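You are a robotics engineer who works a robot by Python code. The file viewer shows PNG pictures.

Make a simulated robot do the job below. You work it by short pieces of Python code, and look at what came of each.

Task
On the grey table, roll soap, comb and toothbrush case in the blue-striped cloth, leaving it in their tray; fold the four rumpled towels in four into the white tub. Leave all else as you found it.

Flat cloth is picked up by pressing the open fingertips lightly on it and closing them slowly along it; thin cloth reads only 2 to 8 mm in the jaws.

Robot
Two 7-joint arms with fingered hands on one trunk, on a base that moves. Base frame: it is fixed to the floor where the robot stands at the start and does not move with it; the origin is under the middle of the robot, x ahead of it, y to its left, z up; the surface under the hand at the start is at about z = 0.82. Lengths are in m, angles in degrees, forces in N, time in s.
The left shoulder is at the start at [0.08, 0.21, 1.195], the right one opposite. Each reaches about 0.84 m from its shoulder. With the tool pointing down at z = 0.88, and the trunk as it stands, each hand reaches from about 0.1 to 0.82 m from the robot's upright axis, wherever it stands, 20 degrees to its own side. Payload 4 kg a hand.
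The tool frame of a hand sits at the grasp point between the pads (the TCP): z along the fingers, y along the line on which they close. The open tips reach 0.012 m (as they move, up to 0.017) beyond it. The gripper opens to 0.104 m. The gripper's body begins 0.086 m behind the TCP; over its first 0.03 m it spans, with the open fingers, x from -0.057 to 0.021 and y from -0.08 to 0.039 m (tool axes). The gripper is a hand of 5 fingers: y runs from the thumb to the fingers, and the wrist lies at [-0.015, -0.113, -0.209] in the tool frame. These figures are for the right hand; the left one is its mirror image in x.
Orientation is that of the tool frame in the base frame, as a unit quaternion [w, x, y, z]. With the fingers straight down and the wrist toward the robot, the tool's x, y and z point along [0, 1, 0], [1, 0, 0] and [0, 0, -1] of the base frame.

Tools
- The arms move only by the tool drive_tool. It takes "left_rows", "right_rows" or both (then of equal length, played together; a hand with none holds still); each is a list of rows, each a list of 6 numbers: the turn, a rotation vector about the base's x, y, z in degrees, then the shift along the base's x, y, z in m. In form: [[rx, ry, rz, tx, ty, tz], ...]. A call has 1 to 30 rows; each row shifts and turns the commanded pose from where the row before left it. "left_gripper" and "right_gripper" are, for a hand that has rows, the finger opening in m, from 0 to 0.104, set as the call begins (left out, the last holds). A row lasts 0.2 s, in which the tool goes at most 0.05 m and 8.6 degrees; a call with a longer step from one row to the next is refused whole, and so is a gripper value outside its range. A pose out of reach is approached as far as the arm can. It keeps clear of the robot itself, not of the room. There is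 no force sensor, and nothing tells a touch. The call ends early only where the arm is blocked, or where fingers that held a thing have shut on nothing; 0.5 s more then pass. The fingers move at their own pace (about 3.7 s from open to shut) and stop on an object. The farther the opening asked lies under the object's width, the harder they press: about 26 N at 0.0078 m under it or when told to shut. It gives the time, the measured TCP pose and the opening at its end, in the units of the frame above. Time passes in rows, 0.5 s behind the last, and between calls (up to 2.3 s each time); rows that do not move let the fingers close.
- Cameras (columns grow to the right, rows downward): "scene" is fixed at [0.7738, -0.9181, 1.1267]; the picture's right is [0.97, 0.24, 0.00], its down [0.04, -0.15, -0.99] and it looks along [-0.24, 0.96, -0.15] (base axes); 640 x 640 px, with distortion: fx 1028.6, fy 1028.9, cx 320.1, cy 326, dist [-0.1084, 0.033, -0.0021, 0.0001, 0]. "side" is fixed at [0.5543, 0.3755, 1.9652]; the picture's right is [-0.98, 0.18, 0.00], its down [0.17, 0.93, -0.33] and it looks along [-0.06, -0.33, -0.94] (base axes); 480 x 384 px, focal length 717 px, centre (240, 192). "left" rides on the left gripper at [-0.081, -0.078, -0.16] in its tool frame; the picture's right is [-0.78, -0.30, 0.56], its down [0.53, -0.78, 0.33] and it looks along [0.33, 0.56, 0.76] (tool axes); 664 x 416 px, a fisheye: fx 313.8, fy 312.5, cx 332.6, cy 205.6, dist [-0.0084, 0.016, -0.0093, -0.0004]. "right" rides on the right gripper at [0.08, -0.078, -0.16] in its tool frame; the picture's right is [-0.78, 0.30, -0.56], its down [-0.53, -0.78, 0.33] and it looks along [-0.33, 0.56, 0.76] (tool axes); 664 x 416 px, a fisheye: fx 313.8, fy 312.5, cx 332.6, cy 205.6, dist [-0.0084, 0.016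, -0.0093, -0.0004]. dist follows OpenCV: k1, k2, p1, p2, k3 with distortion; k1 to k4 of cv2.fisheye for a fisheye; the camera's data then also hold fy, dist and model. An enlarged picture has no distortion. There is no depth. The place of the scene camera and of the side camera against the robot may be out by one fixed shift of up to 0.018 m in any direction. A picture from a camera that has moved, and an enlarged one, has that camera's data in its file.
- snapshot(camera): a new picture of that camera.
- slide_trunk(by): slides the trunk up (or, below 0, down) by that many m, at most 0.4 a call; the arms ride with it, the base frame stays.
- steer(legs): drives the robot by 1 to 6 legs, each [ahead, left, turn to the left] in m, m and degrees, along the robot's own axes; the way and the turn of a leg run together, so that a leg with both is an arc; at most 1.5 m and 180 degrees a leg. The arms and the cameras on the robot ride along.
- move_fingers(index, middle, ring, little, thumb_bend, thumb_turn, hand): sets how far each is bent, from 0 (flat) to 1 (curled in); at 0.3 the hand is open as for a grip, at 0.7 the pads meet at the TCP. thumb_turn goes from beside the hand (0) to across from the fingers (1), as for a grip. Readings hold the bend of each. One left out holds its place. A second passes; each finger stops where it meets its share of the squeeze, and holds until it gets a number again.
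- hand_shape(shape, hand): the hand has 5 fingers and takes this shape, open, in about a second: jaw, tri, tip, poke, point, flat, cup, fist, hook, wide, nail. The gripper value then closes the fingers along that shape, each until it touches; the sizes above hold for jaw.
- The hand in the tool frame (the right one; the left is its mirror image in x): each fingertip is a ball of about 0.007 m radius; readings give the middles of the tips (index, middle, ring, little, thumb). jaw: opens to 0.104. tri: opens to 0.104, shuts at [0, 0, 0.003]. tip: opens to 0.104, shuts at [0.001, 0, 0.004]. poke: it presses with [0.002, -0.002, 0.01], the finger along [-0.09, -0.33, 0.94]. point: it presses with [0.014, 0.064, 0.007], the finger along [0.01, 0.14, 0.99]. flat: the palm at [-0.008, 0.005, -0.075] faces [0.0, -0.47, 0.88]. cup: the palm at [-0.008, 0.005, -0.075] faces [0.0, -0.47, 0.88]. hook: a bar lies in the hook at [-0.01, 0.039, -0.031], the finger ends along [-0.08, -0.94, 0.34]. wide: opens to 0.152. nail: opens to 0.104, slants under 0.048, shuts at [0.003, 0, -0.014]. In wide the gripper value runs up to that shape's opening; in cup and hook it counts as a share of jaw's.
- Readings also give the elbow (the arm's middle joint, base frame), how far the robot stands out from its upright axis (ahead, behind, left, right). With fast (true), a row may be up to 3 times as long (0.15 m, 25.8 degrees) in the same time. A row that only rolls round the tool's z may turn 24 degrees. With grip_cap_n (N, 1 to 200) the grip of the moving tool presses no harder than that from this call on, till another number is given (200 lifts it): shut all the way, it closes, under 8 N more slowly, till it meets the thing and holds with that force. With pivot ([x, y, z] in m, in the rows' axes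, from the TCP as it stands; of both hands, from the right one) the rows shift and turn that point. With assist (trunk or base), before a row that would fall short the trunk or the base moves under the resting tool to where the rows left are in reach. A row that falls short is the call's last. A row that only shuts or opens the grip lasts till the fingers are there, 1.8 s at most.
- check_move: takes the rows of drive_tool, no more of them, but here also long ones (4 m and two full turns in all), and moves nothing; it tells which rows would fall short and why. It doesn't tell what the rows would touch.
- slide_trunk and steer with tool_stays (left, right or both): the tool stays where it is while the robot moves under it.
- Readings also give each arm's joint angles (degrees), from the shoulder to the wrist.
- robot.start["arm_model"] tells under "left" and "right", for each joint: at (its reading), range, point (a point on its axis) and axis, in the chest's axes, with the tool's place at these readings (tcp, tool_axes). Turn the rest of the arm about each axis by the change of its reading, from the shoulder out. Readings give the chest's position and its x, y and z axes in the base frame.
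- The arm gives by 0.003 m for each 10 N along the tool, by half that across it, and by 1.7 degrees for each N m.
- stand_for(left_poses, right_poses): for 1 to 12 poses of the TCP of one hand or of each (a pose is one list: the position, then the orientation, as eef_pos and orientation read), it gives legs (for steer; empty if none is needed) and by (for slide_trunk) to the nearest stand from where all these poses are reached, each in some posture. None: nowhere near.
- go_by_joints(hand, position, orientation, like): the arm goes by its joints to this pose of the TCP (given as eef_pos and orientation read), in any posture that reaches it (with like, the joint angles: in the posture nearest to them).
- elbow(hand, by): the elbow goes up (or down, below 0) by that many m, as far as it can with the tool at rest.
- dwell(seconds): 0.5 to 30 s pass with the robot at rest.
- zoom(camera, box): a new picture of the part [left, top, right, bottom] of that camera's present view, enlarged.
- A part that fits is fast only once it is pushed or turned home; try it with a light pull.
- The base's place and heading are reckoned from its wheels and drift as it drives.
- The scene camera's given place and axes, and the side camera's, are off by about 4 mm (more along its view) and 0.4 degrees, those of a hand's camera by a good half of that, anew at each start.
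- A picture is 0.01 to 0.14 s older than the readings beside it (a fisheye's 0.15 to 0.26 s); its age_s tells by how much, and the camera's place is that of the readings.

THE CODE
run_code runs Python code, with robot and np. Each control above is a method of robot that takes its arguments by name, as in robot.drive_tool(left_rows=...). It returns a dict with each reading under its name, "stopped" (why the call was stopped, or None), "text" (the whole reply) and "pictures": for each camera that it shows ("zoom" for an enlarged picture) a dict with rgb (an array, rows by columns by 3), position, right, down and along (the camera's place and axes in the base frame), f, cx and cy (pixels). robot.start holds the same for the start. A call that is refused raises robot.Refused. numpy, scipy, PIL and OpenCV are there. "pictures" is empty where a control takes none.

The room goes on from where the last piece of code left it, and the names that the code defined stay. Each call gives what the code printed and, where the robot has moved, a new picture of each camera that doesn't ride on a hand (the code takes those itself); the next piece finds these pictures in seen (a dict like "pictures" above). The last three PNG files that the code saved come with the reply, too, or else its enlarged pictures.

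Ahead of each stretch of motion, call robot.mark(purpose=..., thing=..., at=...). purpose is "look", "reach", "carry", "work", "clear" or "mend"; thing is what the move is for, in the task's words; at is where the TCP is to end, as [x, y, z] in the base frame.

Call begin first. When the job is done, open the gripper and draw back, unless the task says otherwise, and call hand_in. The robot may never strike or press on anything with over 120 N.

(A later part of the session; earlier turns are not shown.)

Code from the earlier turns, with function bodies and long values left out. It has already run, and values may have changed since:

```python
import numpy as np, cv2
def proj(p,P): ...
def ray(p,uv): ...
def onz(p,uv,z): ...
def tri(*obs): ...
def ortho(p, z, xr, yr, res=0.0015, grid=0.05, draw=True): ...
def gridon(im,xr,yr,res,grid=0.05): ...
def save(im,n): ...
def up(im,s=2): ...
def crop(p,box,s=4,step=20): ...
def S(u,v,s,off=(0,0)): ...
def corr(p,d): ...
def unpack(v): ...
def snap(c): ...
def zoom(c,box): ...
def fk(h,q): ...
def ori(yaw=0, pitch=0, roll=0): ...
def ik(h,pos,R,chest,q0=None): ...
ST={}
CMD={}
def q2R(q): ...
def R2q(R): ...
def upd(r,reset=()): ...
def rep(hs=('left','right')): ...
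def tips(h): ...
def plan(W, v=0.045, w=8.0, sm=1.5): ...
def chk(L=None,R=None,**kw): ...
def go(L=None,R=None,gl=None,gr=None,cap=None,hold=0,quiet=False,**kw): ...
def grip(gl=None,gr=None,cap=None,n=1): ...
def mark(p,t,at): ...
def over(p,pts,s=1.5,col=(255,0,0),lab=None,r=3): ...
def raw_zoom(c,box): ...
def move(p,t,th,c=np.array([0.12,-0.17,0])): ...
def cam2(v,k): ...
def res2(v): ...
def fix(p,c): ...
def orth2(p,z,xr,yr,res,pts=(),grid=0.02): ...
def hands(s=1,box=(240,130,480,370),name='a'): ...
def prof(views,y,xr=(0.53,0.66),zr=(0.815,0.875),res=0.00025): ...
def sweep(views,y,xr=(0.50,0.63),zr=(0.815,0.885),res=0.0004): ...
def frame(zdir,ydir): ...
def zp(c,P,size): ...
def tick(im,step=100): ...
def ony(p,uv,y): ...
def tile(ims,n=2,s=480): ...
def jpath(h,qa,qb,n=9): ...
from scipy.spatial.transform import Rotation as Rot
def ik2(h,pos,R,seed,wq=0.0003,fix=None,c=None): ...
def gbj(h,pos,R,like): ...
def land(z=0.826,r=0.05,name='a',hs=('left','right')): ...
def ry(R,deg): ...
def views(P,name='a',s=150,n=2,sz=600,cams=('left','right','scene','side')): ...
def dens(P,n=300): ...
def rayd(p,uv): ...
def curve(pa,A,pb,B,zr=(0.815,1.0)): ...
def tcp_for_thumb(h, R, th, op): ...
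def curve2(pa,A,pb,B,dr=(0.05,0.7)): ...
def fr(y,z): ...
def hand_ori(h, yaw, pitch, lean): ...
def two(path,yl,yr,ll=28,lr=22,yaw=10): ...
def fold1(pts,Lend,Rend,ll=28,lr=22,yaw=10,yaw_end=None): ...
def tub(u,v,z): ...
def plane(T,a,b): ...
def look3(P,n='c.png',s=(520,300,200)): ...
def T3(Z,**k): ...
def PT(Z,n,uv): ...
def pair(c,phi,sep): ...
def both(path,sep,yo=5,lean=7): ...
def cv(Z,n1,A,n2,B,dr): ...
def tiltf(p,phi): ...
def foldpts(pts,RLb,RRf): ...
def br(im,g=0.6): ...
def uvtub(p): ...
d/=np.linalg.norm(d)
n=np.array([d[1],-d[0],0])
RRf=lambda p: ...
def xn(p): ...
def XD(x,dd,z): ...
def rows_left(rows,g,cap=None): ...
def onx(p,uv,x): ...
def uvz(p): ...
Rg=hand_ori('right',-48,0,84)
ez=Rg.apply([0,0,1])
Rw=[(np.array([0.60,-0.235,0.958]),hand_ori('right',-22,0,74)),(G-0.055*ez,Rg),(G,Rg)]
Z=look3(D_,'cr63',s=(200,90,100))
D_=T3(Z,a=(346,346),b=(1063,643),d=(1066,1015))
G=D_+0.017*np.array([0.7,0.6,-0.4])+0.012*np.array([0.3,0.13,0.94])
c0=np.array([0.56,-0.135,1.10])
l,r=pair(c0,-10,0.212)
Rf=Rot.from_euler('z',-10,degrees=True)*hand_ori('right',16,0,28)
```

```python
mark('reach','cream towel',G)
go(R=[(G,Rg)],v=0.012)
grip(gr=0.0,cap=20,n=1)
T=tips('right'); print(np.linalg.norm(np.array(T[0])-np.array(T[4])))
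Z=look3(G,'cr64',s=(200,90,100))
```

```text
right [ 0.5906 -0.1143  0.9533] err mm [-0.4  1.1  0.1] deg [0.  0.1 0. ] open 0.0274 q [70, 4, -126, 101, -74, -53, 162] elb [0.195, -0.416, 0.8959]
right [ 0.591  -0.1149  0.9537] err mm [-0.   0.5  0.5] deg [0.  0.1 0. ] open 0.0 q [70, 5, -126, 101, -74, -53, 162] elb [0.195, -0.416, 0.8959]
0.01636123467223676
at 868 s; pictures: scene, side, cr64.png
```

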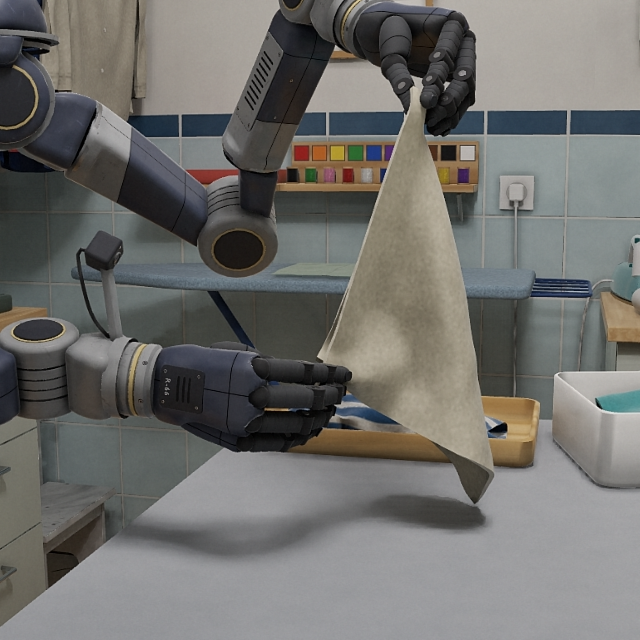

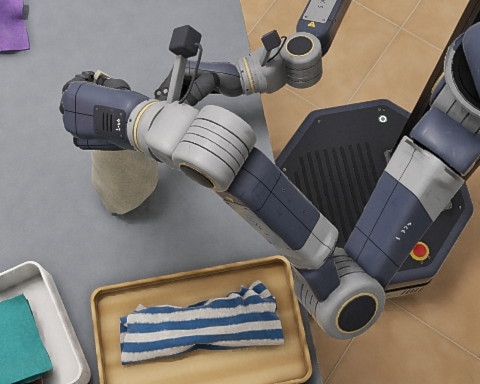

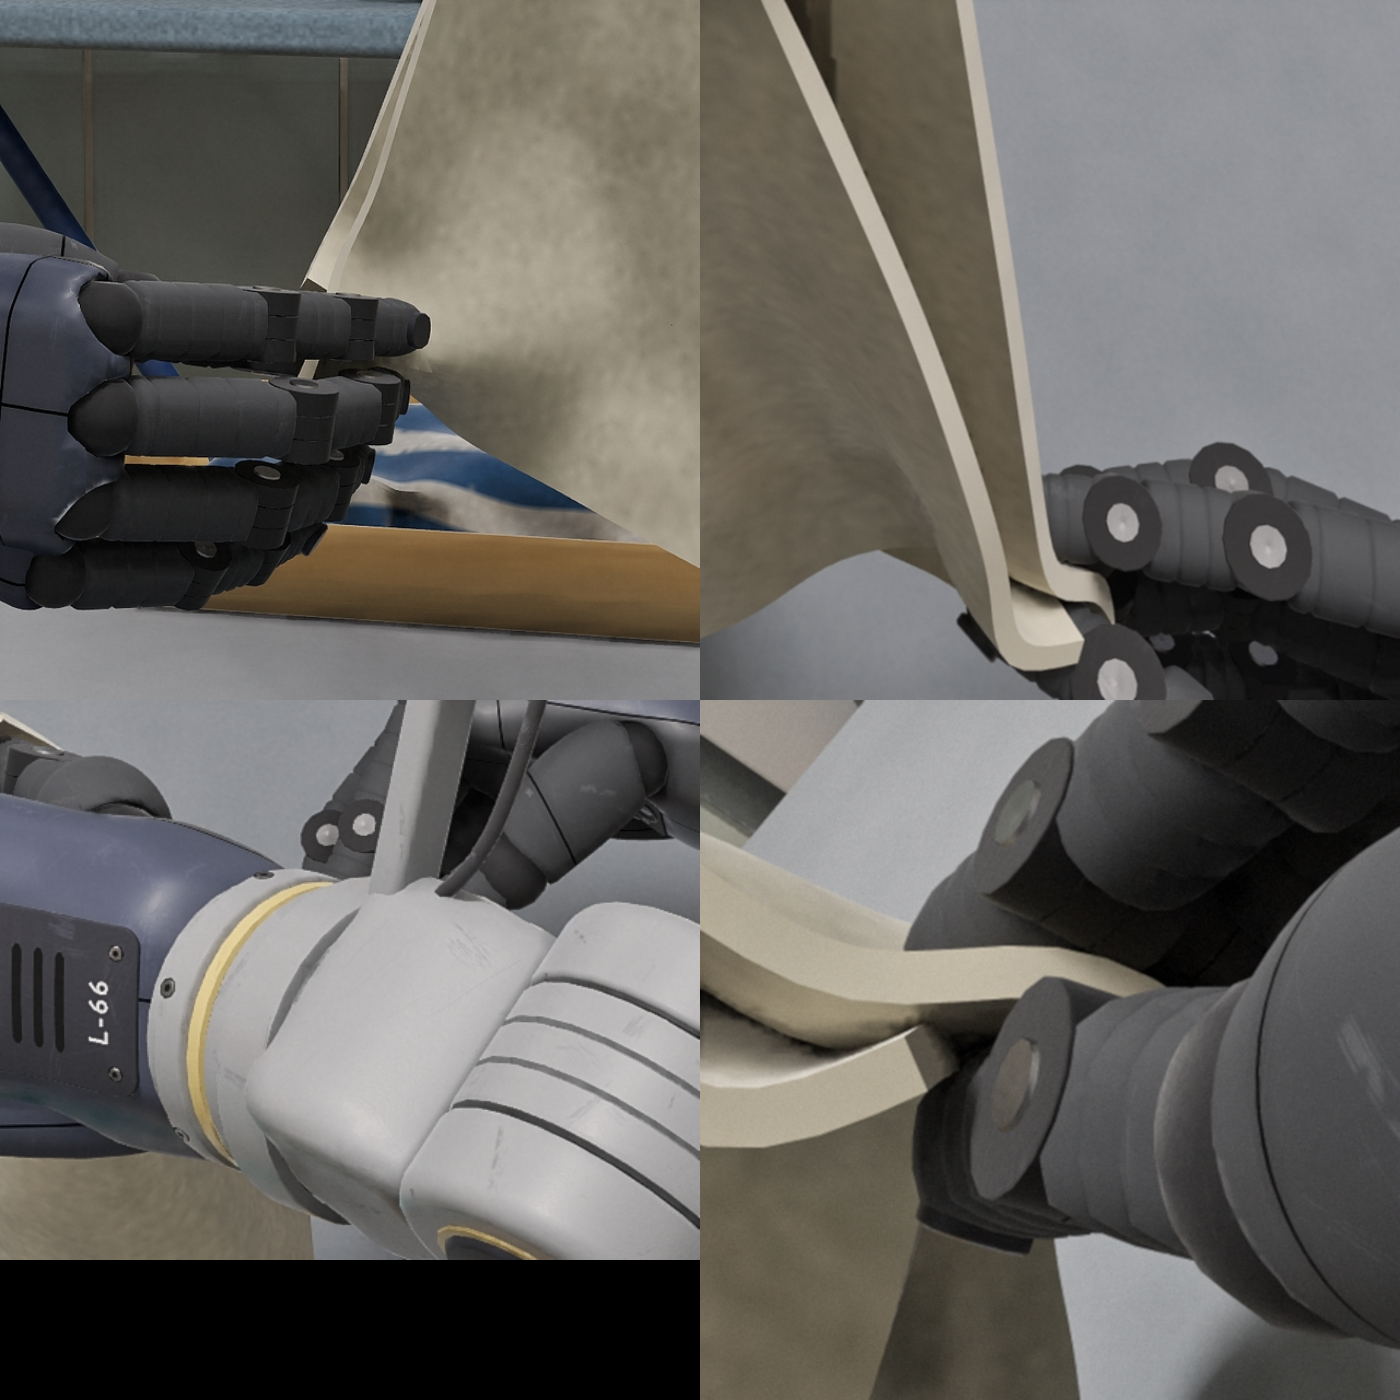

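```python
RLb=hand_ori('left',16,0,30); RRb=hand_ori('right',-4,0,32)
Lw=[(np.array([0.648,-0.064,1.172]),hand_ori('left',7,10,42)),(np.array([0.63,-0.053,1.168]),hand_ori('left',10,8,40)),(np.array([0.602,-0.04,1.148]),hand_ori('left',13,4,35)),(np.array([0.579,-0.029,1.118]),RLb)]
Rw=[(np.array([0.589,-0.128,0.972]),hand_ori('right',-44,0,81)),(np.array([0.583,-0.168,1.0]),hand_ori('right',-33,0,70)),(np.array([0.562,-0.218,1.055]),hand_ori('right',-17,0,50)),(np.array([0.541,-0.241,1.118]),RRb)]
print([round(np.linalg.norm(a[0]-b[0]),3) for a,b in zip(Lw,Rw)])
chk(L=Lw,R=Rw,v=0.018,w=6)
```

```text
[np.float64(0.218), np.float64(0.209), np.float64(0.205), np.float64(0.215)]
14 rows: every row is in reach
left fingertips at the last pose, as now bent (base frame): [[0.58, -0.039, 1.119], [0.581, -0.023, 1.11], [0.585, -0.006, 1.106], [0.592, 0.012, 1.11], [0.569, -0.03, 1.117]]
right fingertips at the last pose, as now bent (base frame): [[0.55, -0.234, 1.115], [0.544, -0.246, 1.108], [0.538, -0.264, 1.103], [0.539, -0.283, 1.105], [0.535, -0.24, 1.113]]
at 870 s; pictures: scene, side
```

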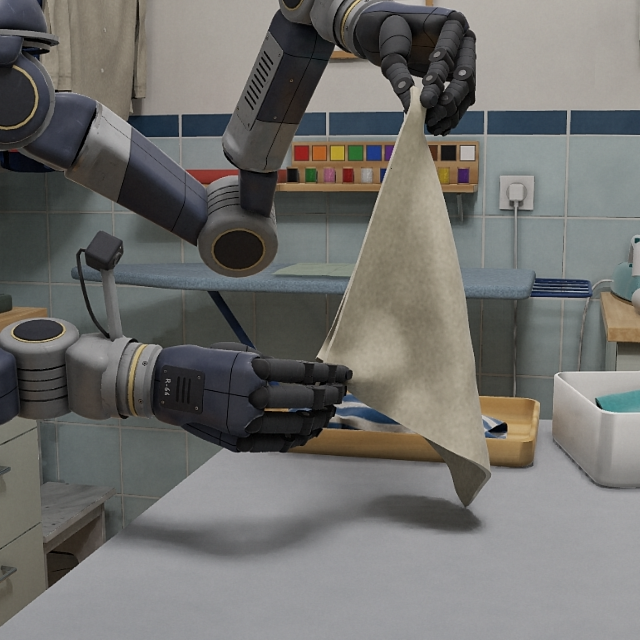

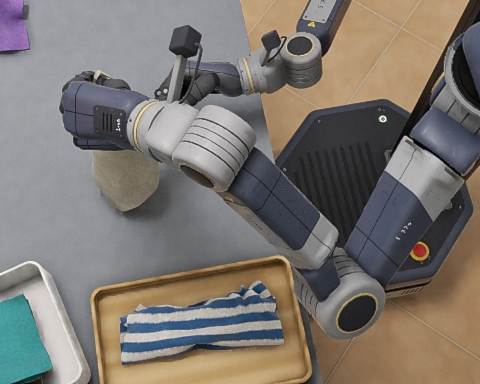

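```python
mark('work','cream towel',Lw[-1][0])
go(L=Lw,R=Rw,v=0.018,w=6,hold=3)
Z=look3(np.array([0.56,-0.135,0.98]),'cr65',s=(520,330,200))
```

```text
left [ 0.5779 -0.0302  1.1204] err mm [-1.1 -1.2  2.4] deg [-0.3  0.4 -0.2] open 0.0 q [47, 66, -40, 107, 79, -96, 38] elb [0.372, 0.246, 1.056]
right [ 0.5411 -0.2404  1.1182] err mm [0.1 0.6 0.2] deg [ 0.1  0.1 -0. ] open 0.0 q [46, 76, -54, 126, 67, -90, 82] elb [0.386, -0.597, 1.112]
at 874 s; pictures: scene, side, cr65.png
```

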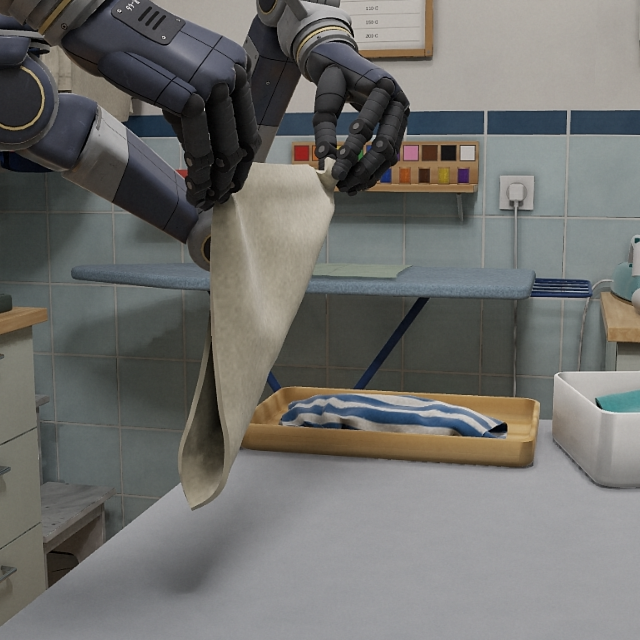

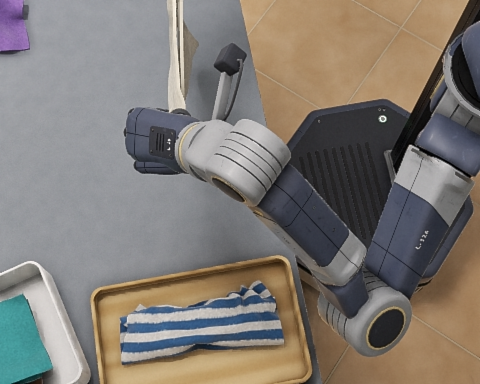

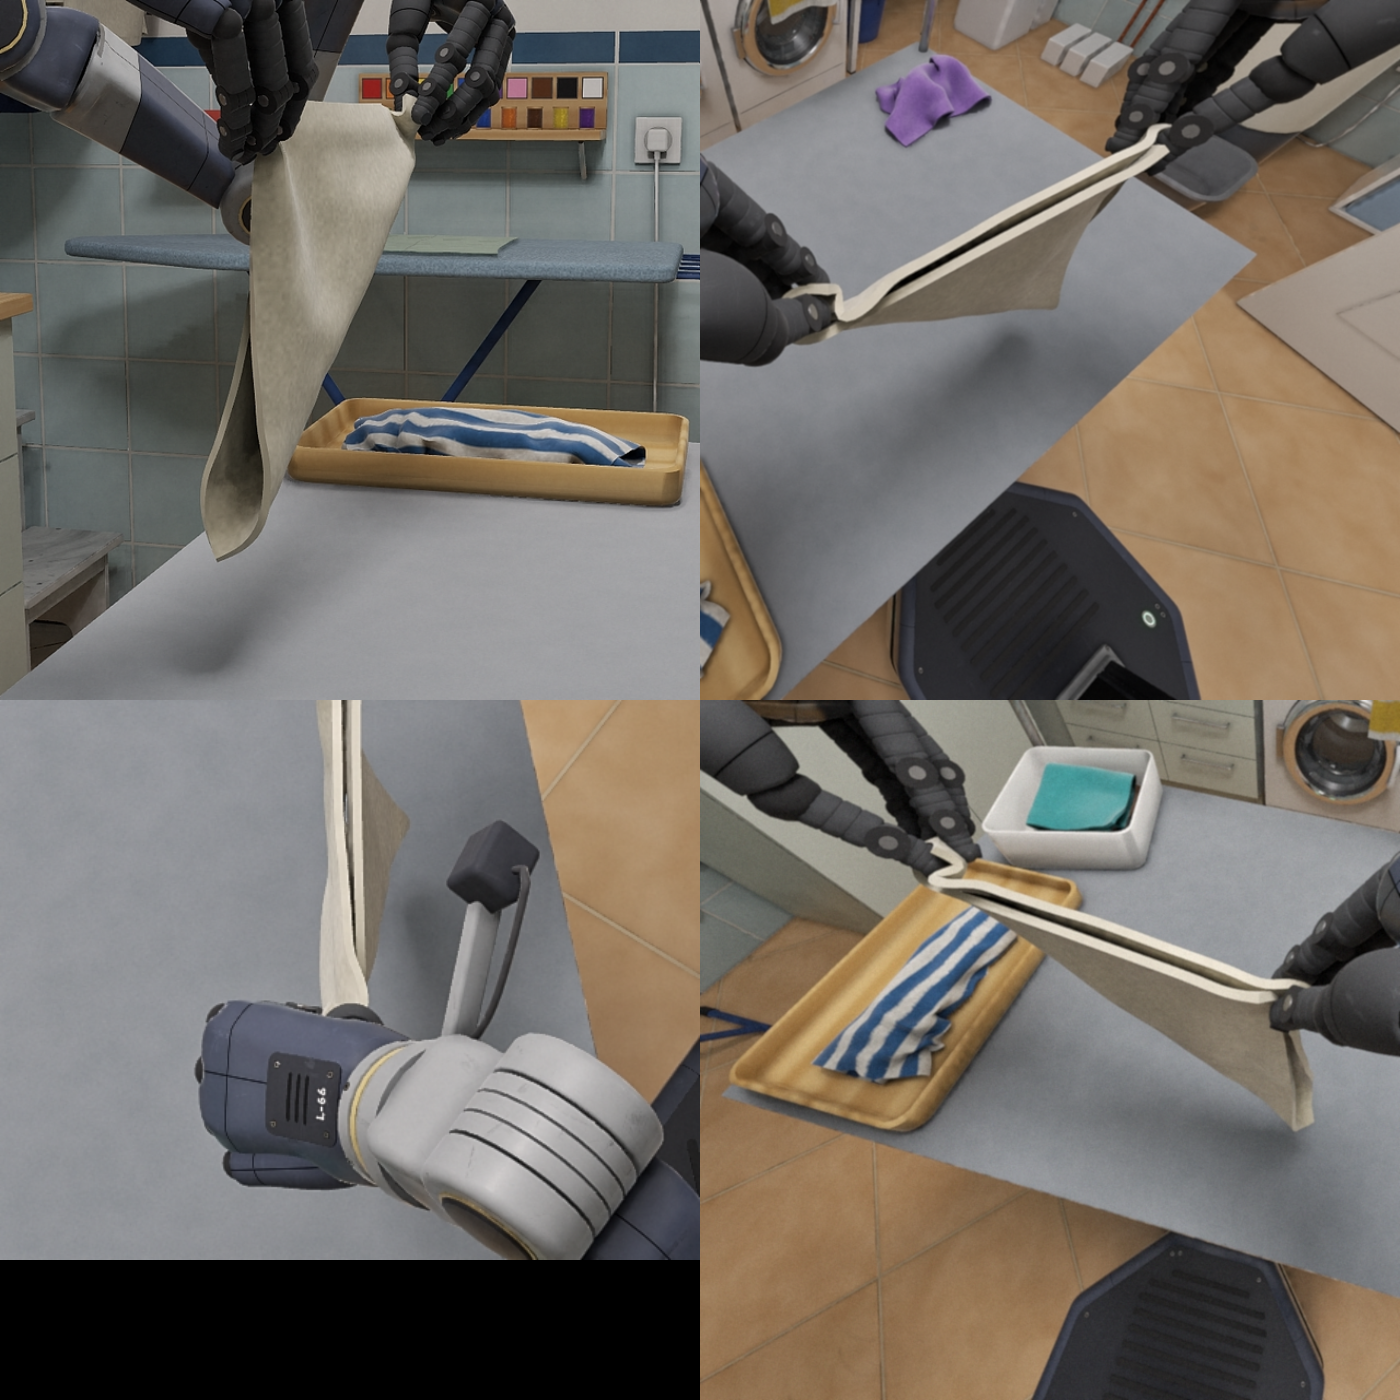

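```python
P=np.array(ST['right_eef_pos'])
za=zp('left',P,50); zb=zp('right',P,80)
save(tile([br(za['rgb']),br(zb['rgb'])],2,800),'cr66.png')
T=tips('right'); print(np.linalg.norm(np.array(T[0])-np.array(T[4])),ST['right_bend'])
```

```text
0.014524806367039815 [0.65, 0.7, 0.72, 0.72, 0.32, 1.0]
at 874 s; pictures: cr66.png
```

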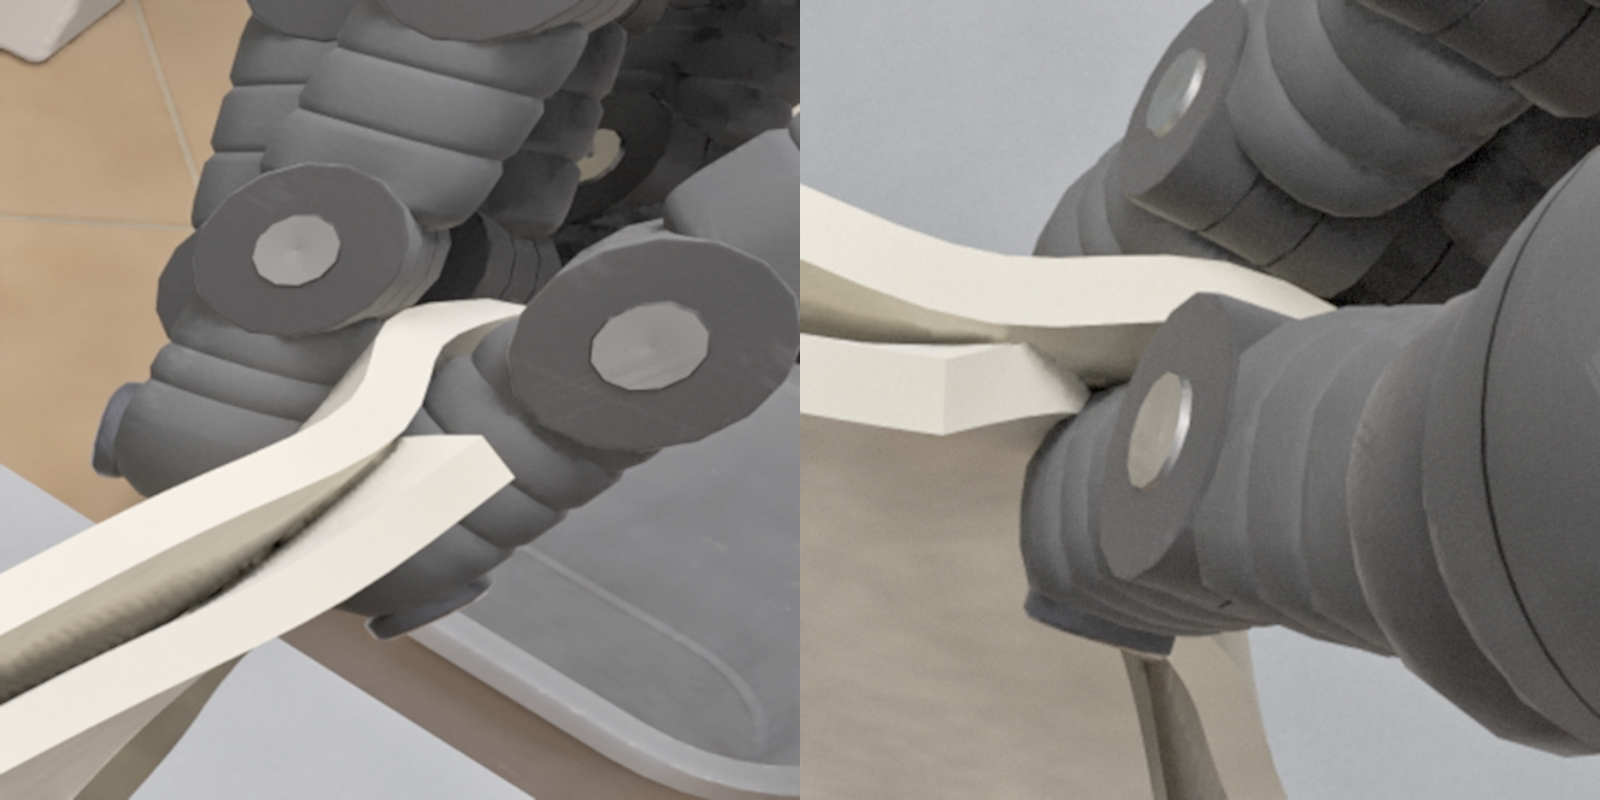

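```python
pr=np.array(CMD['right'][0])
mark('mend','cream towel',pr-0.012*d)
go(R=[(pr-0.012*d,RRb)],gr=0.0,cap=5,v=0.003,sm=1,hold=1)
P=np.array(ST['right_eef_pos'])
za=zp('left',P,50); zb=zp('right',P,80); zc=zp('left',np.array(ST['left_eef_pos']),90); zd=zp('right',np.array(ST['left_eef_pos']),50)
save(tile([br(za['rgb']),br(zb['rgb']),br(zc['rgb']),br(zd['rgb'])],2,600),'cr67.png')
```

```text
right [ 0.5391 -0.2528  1.1176] err mm [ 0.2  0.  -0.4] deg [ 0.1  0.1 -0. ] open 0.0 q [49, 75, -53, 126, 69, -90, 80] elb [0.375, -0.604, 1.106]
at 876 s; pictures: scene, side, cr67.png
```

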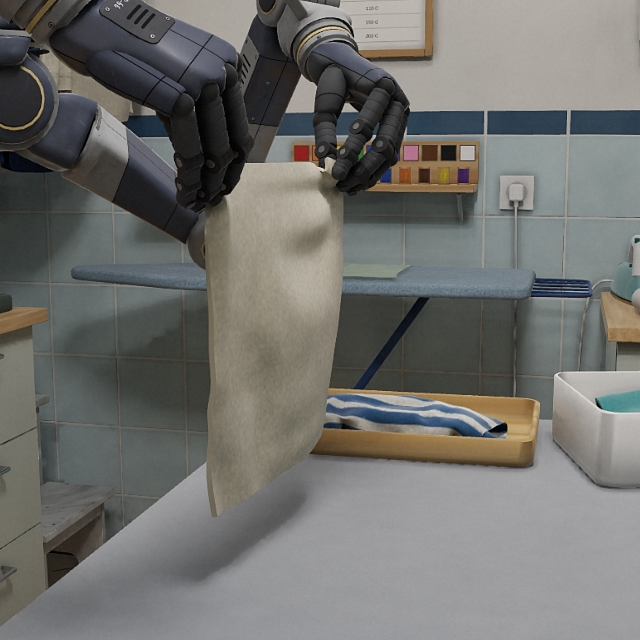

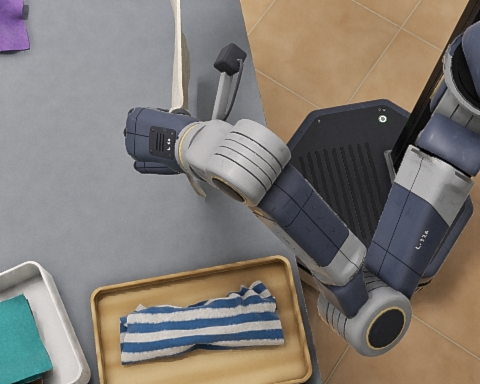

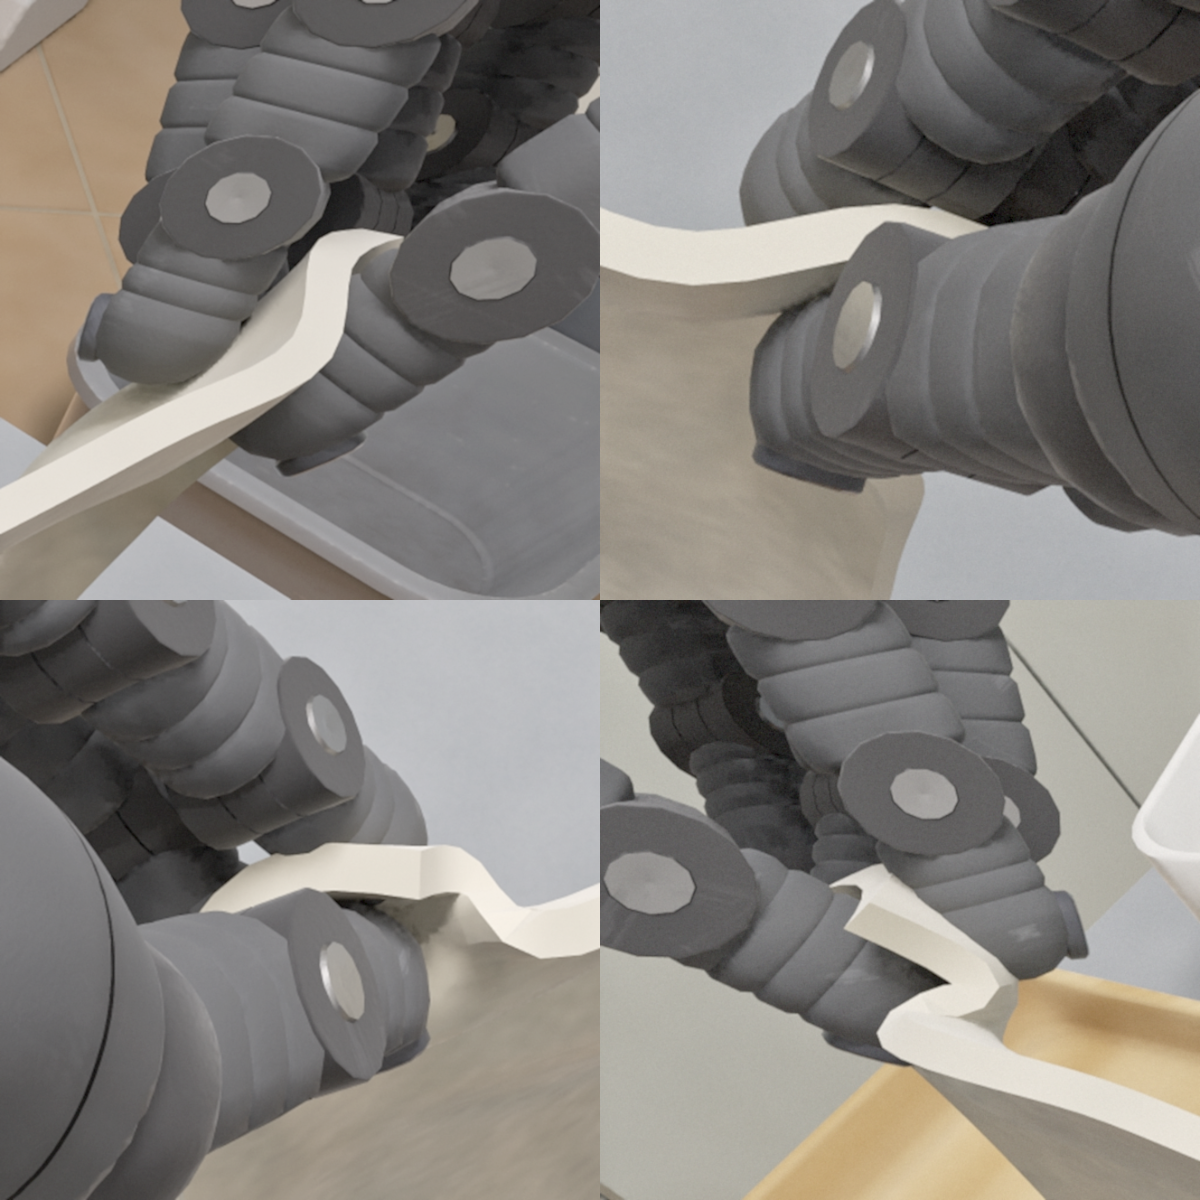

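```python
sepLR=0.224; phi=-10.0
pl=np.array(CMD['left'][0]); c0=pl-0.5*sepLR*d
RLb=hand_ori('left',16,0,33)
Lw=[];Rw=[]
for s_,z_ in [(0,1.095),(0.002,1.064),(0.045,1.024),(0.115,0.974),(0.178,0.920)]:
    c=c0+s_*n; c[2]=z_; l,r=pair(c,phi,sepLR); Lw.append((l,RLb)); Rw.append((r,RRb))
chk(L=Lw,R=Rw,v=0.02,w=6)
Z=look3(np.array([0.56,-0.135,0.92]),'cr68',s=(520,330,200))
```

```text
16 rows: every row is in reach
left fingertips at the last pose, as now bent (base frame): [[0.755, -0.07, 0.922], [0.755, -0.054, 0.912], [0.76, -0.038, 0.907], [0.767, -0.02, 0.909], [0.744, -0.061, 0.919]]
right fingertips at the last pose, as now bent (base frame): [[0.724, -0.272, 0.918], [0.719, -0.286, 0.909], [0.713, -0.304, 0.905], [0.713, -0.323, 0.907], [0.709, -0.278, 0.915]]
at 878 s; pictures: scene, side, cr68.png
```

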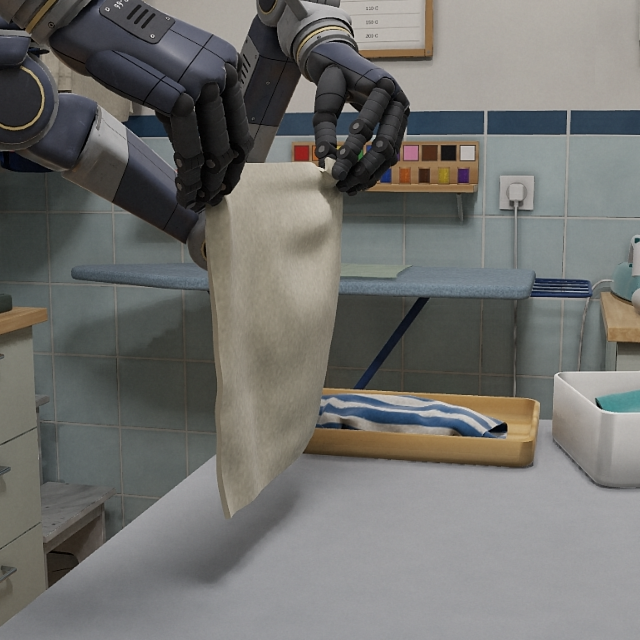

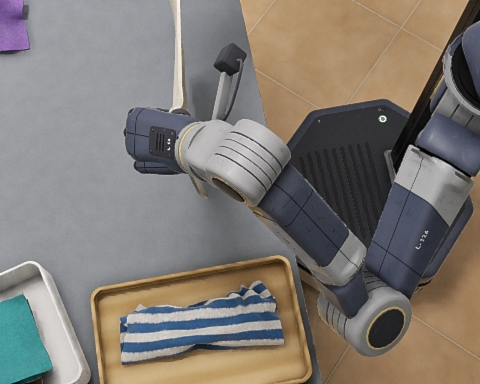

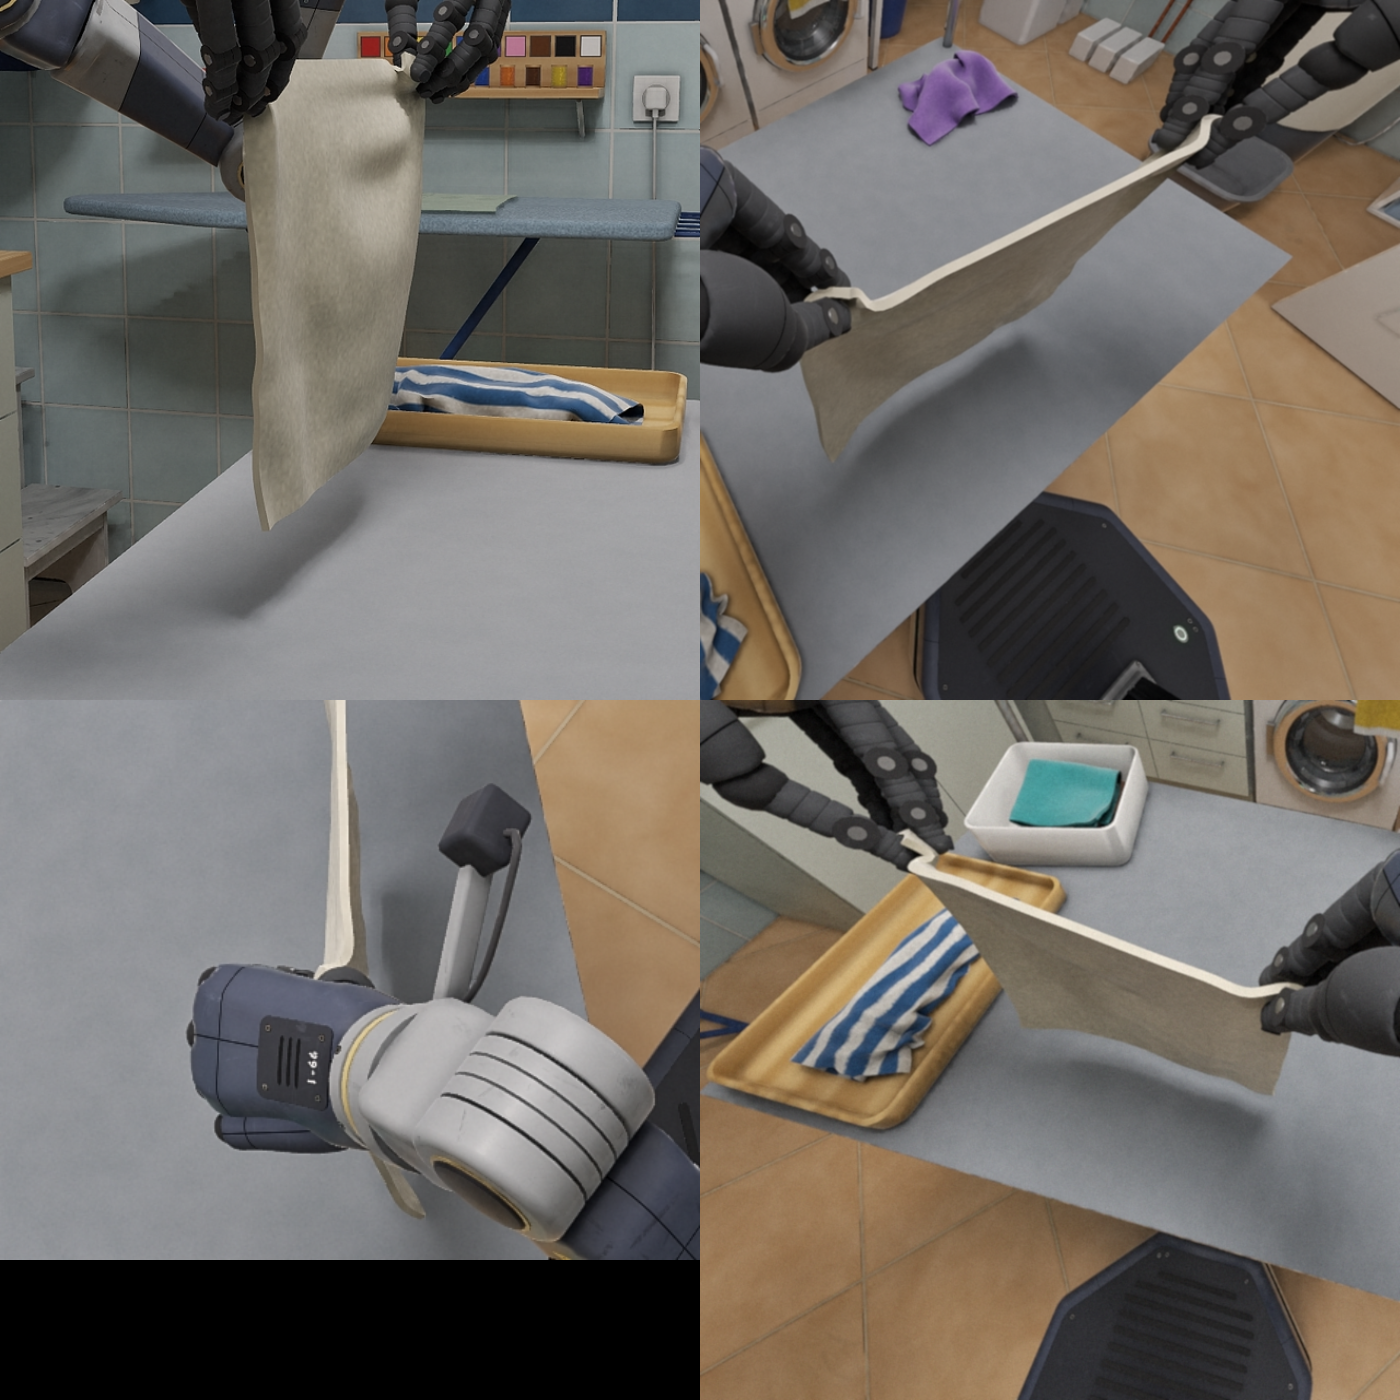

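```python
mark('work','cream towel',Lw[-1][0])
go(L=Lw,R=Rw,v=0.016,w=6,gl=0.0,gr=0.0,cap=12)
Z=look3(np.array([0.63,-0.135,0.84]),'cr69')
```

```text
left [ 0.7531 -0.0611  0.9222] err mm [-1.2 -1.2  2.2] deg [-0.1  0.4 -0.1] open 0.0 q [29, 55, -48, 63, 69, -66, 5] elb [0.399, 0.171, 1.01]
right [ 0.7154 -0.2804  0.9195] err mm [-0.   0.1 -0.5] deg [ 0.1  0.1 -0. ] open 0.0 q [46, 56, -74, 87, 53, -54, 48] elb [0.354, -0.567, 1.021]
at 883 s; pictures: scene, side, cr69.png
```

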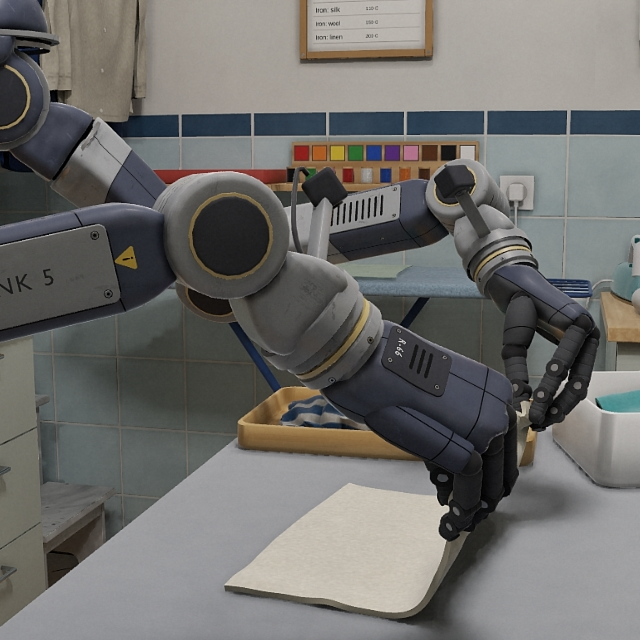

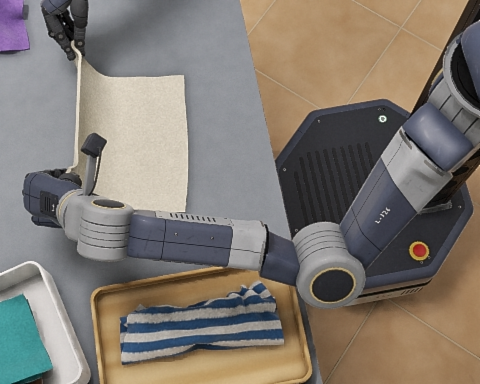

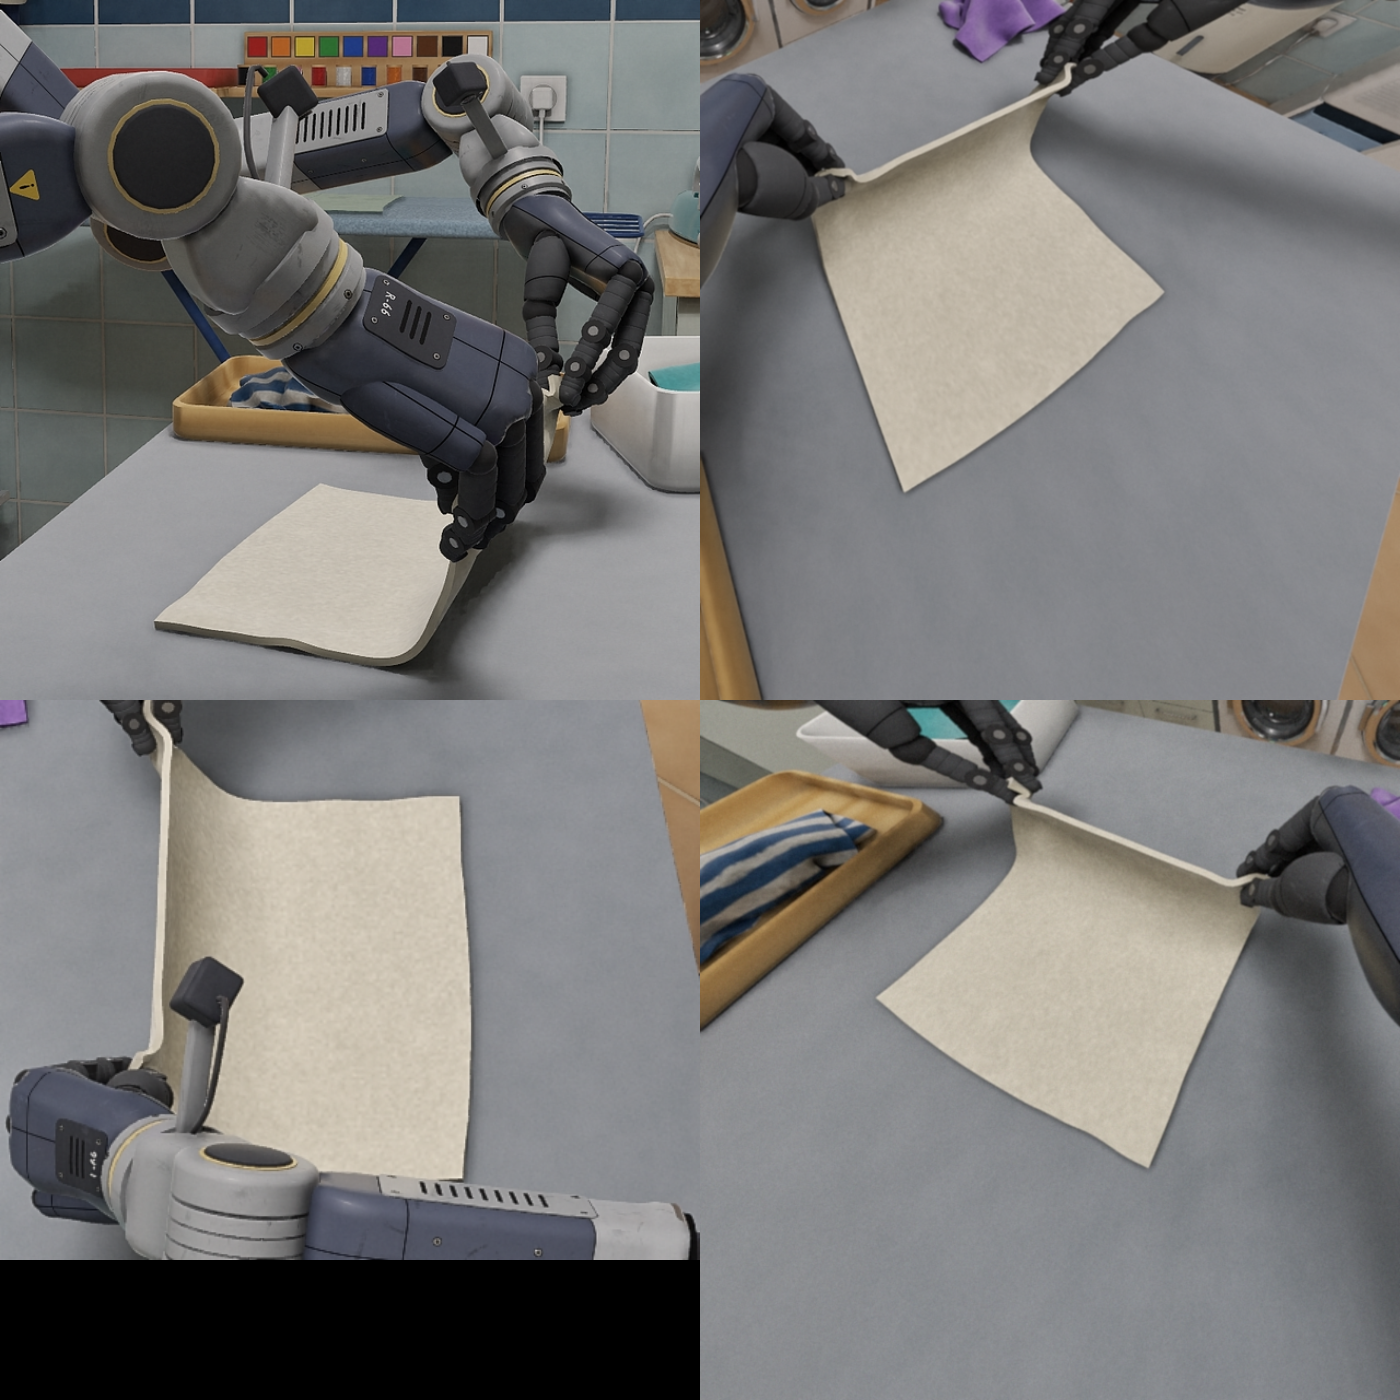

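```python
NR=T3(Z,a=(155,622),b=(1164,291),c=(459,797),d=(1148,1167))
NL=T3(Z,a=(322,484),b=(904,490),c=(462,1178),d=(877,998))
d=(NL-NR); d[2]=0; W_=np.linalg.norm(d); d/=W_; n=np.array([d[1],-d[0],0]); phi=np.degrees(np.arctan2(n[1],n[0])); print(phi,W_)
print('L',xn(np.array(ST['left_eef_pos'])),'R',xn(np.array(ST['right_eef_pos'])))
print('near edge mid',xn(onz(*PT(Z,'c',(470,990)),0.8245)),'side edges at the bend',xn(onz(*PT(Z,'c',(255,800)),0.8245)),xn(onz(*PT(Z,'d',(1003,880)),0.8245)))
print('top corners',xn(T3(Z,b=(820,170),d=(1011,779))),xn(T3(Z,b=(1072,66),c=(147,703))))
```

```text
[ 0.5452 -0.2539  0.8254] [0.001  0.0003 0.001  0.0015]
[ 0.5836 -0.001   0.8283] [0.0014 0.0008 0.001  0.0017]
-8.630974821279668 0.2558483384100458
L (0.1766, 0.2219, 0.9222) R (0.1723, -0.0006, 0.9195)
near edge mid (-0.005, 0.1326, 0.8245) side edges at the bend (0.1307, -0.0029, 0.8245) (0.1112, 0.2609, 0.8245)
[ 0.7554 -0.0539  0.9263] [0.0018 0.0018]
[ 0.7179 -0.2954  0.924 ] [0.001 0.001]
top corners (0.1779, 0.2293, 0.9263) (0.177, -0.015, 0.924)
at 883 s; pictures: none, as the robot has not moved
```

```python
NR[2]=NL[2]=0.825
RLb=hand_ori('left',15,0,33); RRb=hand_ori('right',-3,0,32)
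Lw=[];Rw=[]
for x,h,p,sh in [(0.14,0.082,9,0.009),(0.088,0.066,18,0.014),(0.042,0.044,24,0.015),(0.019,0.021,27,0.015)]:
    Lw.append((XD(x+0.001,0.223+sh,0.829+h),tiltf(p,phi)*RLb)); Rw.append((XD(x,-0.001+sh,0.83+h),tiltf(p,phi)*RRb))
chk(L=Lw,R=Rw,v=0.016,w=5)
mark('work','cream towel',Lw[-1][0])
go(L=Lw,R=Rw,v=0.014,w=5)
Z=look3(XD(0.05,0.128,0.84),'cr70',s=(460,300,170))
```

```text
13 rows: every row is in reach
left fingertips at the last pose, as now bent (base frame): [[0.603, -0.03, 0.852], [0.607, -0.016, 0.843], [0.612, -0.001, 0.839], [0.618, 0.018, 0.844], [0.594, -0.021, 0.844]]
right fingertips at the last pose, as now bent (base frame): [[0.573, -0.232, 0.853], [0.574, -0.251, 0.842], [0.57, -0.267, 0.838], [0.57, -0.286, 0.842], [0.563, -0.241, 0.844]]
left [ 0.6001 -0.0225  0.8516] err mm [-0.6 -0.9  1.6] deg [ 0.1  0.4 -0.3] open 0.0 q [70, 1, -50, 98, 64, -66, -42] elb [0.182, 0.042, 0.895]
right [ 0.5661 -0.2432  0.8509] err mm [ 0.  -0.3 -0.1] deg [-0.2 -0.2  0.2] open 0.0 q [105, 31, -138, 112, -14, -23, 65] elb [0.142, -0.535, 0.945]
at 887 s; pictures: scene, side, cr70.png
```

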